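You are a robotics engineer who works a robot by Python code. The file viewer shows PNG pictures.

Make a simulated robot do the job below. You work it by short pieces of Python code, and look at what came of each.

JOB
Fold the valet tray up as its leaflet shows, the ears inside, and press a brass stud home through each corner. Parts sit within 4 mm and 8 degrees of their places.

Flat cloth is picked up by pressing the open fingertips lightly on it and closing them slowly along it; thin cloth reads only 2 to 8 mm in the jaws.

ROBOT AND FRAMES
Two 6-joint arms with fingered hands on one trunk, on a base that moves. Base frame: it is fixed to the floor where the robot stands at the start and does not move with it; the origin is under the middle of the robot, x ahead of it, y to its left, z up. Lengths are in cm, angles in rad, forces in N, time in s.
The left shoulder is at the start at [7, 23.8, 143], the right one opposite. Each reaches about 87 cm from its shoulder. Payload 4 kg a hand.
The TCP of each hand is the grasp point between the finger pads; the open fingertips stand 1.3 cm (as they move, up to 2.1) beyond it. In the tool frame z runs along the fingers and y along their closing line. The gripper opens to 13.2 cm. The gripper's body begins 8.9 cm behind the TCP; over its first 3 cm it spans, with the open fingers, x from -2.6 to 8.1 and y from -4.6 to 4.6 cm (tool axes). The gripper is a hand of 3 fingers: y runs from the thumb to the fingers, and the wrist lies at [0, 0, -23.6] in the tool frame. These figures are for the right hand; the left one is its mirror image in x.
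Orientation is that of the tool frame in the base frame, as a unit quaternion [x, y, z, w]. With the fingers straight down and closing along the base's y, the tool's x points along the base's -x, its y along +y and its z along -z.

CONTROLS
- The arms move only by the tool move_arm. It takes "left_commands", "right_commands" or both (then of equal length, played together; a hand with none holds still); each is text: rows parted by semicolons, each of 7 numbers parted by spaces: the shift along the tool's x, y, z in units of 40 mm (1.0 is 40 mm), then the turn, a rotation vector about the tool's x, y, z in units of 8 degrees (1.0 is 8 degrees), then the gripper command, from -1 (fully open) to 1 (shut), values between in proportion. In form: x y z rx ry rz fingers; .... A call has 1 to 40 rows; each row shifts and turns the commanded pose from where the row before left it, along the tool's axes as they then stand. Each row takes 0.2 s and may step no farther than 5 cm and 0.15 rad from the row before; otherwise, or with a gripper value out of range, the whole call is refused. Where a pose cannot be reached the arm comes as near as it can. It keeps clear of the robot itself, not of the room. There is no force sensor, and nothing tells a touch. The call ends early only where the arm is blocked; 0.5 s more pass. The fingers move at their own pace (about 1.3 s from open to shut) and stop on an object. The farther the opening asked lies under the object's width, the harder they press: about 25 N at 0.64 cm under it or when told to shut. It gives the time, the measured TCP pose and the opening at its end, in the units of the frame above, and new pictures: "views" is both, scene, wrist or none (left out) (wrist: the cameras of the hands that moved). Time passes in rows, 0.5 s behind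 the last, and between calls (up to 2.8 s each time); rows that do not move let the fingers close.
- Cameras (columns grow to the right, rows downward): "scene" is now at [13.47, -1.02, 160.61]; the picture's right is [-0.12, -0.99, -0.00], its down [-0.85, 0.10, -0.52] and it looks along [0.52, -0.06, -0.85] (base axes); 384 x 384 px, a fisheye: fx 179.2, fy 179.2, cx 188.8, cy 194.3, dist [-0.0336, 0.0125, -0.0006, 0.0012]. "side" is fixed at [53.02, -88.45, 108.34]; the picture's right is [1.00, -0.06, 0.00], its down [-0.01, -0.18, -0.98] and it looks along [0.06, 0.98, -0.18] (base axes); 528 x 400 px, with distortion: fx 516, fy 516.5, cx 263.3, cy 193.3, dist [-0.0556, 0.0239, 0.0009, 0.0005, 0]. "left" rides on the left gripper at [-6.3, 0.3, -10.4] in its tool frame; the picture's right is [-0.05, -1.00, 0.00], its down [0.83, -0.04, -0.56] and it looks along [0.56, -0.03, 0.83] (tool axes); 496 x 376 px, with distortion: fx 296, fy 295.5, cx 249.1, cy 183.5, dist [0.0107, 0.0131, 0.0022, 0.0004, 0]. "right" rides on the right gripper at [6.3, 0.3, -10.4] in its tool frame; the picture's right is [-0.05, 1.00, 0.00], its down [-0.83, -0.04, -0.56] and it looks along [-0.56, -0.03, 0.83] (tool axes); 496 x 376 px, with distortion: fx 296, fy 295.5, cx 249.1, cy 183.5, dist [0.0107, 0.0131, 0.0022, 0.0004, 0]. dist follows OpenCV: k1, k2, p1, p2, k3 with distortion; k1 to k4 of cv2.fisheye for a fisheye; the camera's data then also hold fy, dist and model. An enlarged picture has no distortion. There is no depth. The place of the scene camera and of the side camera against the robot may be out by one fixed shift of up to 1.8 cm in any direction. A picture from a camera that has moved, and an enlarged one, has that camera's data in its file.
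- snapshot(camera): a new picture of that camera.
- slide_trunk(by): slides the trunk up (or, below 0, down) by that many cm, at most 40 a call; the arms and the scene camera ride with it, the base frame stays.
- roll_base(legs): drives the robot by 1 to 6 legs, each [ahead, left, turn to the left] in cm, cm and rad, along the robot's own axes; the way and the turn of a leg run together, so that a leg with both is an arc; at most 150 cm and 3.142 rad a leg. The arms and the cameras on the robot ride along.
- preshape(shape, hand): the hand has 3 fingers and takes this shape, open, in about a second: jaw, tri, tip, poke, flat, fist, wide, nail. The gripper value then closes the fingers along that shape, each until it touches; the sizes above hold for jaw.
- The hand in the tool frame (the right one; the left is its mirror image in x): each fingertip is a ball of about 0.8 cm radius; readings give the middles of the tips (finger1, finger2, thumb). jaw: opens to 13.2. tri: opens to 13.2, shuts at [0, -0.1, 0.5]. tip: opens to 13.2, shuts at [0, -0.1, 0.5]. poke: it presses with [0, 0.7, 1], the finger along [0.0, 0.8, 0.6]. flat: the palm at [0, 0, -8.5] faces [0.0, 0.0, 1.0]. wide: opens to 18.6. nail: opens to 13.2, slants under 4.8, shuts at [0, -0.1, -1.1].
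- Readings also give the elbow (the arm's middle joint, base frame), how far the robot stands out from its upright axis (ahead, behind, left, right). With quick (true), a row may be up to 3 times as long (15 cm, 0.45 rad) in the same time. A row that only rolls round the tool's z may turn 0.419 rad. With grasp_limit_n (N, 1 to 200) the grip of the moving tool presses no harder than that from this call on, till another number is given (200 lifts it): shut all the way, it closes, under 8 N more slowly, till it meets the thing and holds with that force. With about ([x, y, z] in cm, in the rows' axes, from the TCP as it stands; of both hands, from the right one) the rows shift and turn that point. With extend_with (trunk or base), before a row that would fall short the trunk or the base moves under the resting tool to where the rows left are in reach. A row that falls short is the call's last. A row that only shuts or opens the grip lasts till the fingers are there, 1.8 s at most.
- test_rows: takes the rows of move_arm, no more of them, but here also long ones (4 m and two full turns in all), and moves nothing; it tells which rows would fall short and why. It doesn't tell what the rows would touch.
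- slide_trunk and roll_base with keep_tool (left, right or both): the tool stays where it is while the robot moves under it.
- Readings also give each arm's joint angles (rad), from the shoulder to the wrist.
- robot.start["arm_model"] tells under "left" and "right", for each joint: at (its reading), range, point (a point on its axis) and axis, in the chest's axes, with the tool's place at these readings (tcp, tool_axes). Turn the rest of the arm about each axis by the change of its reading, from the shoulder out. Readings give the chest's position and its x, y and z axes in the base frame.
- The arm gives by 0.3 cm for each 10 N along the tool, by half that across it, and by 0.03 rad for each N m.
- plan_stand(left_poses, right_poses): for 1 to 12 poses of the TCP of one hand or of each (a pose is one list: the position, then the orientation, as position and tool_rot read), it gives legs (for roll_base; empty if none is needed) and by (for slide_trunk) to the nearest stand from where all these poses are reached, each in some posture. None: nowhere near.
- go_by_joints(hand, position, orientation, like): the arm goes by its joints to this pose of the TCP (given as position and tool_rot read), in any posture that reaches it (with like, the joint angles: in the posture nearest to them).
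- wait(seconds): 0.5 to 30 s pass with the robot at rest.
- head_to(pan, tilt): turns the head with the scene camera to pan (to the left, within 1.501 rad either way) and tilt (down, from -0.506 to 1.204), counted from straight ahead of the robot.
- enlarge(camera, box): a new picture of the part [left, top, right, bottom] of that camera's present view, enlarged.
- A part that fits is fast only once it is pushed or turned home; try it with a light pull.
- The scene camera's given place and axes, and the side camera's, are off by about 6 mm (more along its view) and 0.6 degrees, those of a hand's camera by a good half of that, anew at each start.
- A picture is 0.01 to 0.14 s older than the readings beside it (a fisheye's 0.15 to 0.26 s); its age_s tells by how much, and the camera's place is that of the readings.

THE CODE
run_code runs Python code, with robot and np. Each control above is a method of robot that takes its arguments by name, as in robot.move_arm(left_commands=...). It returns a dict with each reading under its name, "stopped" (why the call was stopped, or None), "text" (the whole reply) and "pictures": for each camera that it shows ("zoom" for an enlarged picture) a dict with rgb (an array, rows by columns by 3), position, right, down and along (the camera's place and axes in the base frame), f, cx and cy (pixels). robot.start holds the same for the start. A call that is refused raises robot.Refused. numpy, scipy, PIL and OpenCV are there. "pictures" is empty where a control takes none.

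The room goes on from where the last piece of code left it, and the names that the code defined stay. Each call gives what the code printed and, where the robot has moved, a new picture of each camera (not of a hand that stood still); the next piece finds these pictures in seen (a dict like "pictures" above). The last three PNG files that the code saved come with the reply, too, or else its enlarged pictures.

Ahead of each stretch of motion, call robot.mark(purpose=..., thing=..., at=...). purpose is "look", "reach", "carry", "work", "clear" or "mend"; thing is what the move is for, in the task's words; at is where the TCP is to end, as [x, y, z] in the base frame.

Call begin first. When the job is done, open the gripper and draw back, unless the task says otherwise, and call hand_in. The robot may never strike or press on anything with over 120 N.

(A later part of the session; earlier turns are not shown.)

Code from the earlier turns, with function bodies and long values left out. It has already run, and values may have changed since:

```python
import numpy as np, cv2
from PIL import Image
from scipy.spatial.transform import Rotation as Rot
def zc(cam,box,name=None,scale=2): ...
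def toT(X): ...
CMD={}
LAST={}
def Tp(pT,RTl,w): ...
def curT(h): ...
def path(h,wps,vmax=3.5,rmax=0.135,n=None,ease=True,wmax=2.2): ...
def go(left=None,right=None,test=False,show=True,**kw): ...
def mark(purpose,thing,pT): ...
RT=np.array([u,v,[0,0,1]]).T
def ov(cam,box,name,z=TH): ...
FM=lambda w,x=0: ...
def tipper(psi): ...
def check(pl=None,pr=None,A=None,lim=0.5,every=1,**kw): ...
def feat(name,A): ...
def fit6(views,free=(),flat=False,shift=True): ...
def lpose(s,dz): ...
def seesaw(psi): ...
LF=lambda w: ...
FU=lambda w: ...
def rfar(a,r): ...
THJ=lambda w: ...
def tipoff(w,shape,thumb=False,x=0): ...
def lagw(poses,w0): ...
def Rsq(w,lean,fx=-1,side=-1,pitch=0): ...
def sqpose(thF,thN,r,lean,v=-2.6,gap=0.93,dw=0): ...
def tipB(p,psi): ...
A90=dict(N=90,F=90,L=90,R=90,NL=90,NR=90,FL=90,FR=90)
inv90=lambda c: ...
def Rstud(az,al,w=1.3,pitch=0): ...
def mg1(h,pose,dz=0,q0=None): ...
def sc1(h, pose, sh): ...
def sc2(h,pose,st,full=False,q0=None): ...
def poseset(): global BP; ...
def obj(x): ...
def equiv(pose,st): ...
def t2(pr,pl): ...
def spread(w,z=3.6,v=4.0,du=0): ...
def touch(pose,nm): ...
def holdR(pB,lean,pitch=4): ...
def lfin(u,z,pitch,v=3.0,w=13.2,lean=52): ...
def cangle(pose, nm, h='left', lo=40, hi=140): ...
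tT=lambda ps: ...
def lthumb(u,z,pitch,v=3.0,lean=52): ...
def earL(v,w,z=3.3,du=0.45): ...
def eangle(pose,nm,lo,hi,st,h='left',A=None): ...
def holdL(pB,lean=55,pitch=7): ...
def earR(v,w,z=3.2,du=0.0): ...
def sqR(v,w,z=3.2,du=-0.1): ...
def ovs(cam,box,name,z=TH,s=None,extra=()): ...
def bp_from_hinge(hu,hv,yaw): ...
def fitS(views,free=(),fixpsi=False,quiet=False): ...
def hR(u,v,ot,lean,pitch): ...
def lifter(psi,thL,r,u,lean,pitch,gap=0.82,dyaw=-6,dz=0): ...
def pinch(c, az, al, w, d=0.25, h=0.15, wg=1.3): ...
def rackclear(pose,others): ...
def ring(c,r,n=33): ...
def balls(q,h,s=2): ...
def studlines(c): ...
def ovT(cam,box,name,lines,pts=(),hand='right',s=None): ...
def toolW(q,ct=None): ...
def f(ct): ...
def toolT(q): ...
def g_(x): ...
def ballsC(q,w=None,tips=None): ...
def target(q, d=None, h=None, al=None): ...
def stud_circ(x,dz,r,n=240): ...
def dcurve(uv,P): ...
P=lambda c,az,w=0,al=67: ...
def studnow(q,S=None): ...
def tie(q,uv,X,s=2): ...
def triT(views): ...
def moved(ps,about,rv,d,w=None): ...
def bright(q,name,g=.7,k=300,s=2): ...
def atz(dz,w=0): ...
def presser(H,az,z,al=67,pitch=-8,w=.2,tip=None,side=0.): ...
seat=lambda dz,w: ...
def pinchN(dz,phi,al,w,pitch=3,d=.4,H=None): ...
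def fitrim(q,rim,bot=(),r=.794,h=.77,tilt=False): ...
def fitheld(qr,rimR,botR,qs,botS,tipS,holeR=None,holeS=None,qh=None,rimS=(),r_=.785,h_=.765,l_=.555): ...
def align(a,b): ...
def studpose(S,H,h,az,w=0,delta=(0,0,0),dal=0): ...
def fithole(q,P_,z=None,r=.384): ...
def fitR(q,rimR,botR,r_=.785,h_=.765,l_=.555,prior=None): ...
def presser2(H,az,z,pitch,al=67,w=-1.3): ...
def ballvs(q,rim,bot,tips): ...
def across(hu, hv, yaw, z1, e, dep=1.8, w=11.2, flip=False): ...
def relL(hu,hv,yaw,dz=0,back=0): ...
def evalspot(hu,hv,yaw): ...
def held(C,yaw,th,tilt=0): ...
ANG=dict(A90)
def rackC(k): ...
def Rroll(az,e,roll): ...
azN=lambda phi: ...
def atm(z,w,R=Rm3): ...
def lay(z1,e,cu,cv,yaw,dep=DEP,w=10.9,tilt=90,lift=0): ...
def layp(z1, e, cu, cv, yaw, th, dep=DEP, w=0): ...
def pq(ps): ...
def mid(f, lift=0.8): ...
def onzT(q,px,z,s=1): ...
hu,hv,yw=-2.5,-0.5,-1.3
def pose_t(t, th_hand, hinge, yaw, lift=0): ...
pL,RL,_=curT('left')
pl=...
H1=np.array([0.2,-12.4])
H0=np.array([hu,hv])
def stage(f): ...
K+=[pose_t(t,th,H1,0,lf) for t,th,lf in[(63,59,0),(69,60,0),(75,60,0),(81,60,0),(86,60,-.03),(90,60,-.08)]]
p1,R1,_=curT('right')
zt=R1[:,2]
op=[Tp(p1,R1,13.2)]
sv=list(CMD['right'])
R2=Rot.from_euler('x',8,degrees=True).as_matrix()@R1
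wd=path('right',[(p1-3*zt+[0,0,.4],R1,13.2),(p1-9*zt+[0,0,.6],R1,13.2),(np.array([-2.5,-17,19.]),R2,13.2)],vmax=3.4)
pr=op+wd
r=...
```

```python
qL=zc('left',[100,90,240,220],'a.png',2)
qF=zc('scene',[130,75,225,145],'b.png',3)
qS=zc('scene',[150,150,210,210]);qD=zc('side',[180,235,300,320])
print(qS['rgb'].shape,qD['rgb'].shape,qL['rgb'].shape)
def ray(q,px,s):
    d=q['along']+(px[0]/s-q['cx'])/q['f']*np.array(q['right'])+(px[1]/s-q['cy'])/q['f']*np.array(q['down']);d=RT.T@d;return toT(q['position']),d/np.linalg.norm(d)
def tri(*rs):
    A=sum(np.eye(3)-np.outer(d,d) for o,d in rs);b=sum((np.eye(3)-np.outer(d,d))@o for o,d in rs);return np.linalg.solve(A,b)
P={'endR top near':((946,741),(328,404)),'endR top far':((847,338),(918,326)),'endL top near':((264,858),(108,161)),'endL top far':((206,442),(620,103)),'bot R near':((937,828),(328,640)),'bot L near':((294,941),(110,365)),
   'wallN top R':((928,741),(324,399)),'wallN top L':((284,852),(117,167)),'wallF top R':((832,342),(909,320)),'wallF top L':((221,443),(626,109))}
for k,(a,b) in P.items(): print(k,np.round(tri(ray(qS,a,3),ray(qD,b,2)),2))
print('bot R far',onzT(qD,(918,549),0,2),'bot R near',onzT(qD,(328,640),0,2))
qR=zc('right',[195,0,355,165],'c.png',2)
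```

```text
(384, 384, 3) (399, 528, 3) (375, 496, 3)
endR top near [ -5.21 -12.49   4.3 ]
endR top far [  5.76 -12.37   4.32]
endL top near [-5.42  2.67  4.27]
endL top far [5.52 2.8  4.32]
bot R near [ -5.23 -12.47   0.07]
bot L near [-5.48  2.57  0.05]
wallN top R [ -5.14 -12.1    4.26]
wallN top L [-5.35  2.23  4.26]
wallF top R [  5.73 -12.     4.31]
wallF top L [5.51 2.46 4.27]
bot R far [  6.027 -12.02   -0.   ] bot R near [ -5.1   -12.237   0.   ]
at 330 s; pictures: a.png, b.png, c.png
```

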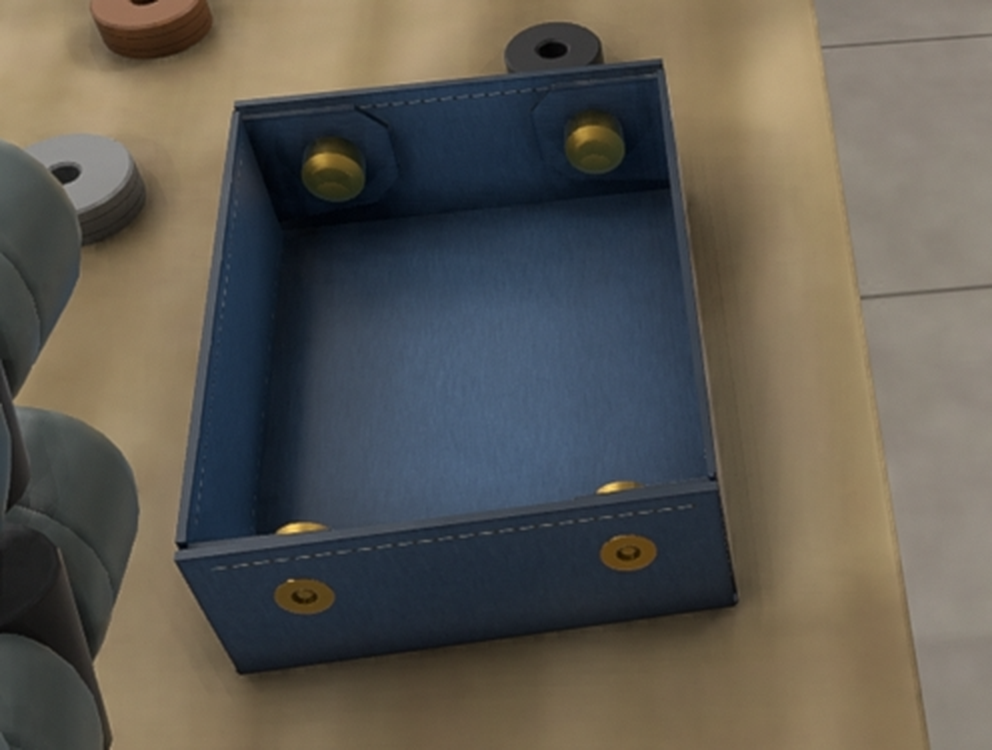

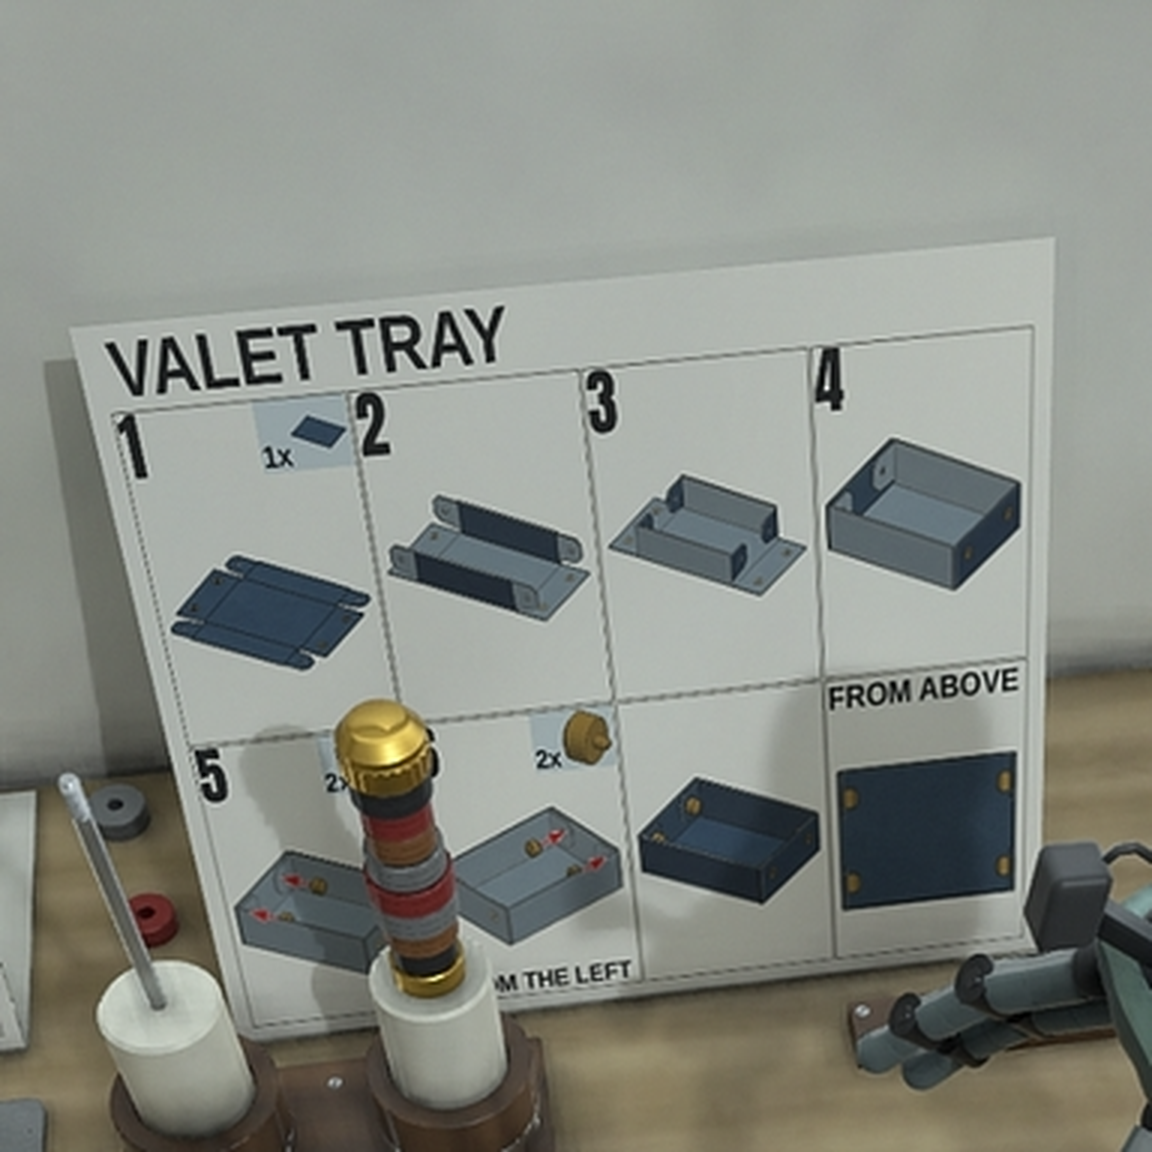

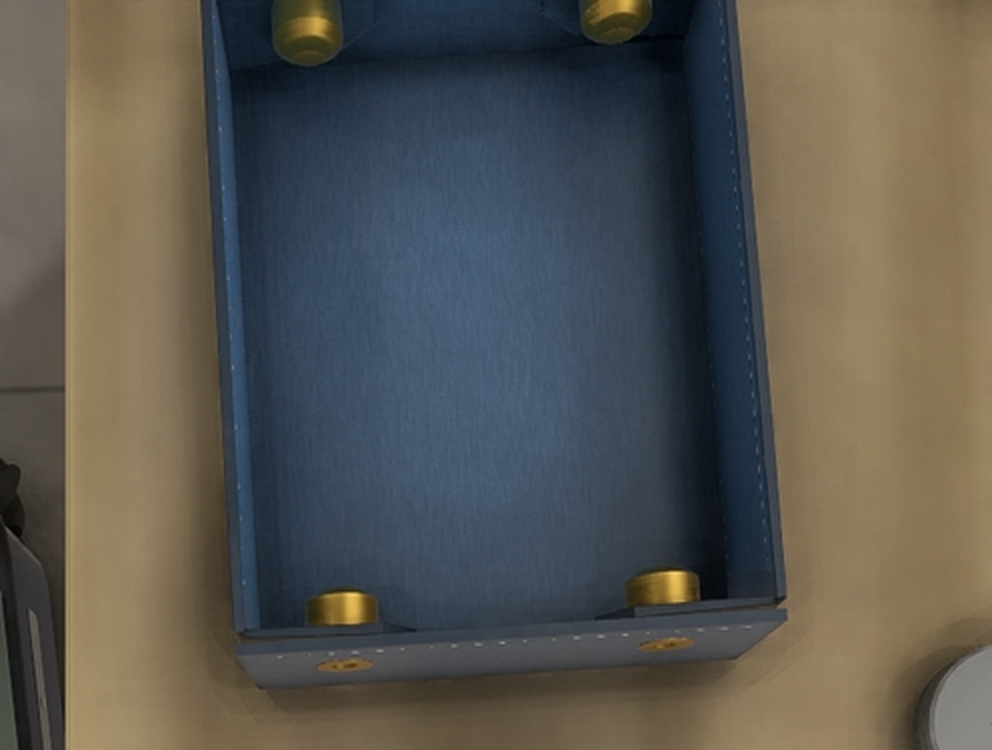

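```python
a=robot.start['pictures']['side']['rgb'];b=robot.snapshot(camera='side')['pictures']['side']['rgb']
im=np.vstack([a[100:370,120:528],b[100:370,120:528]]);Image.fromarray(im).resize((im.shape[1]*2,im.shape[0]*2),Image.LANCZOS).save('a.png')
```

```text
at 330 s; pictures: a.png
```

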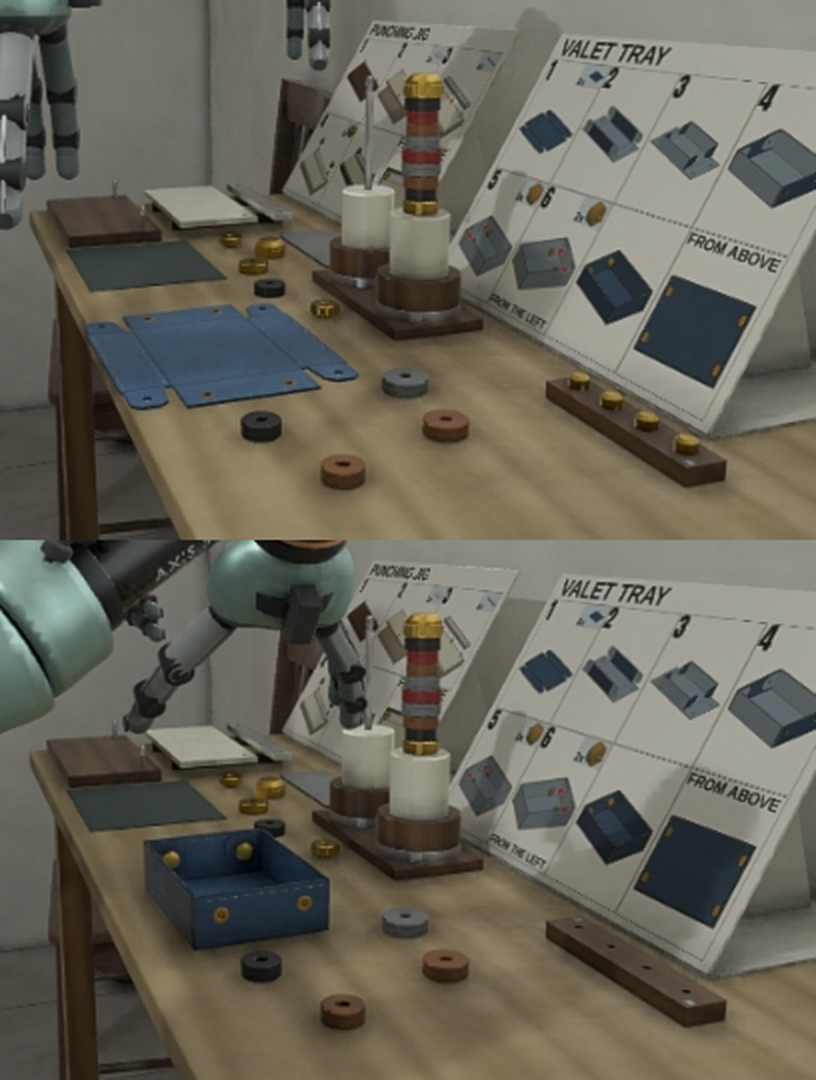

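Request:
hand_in()

```text
Handed in.
```

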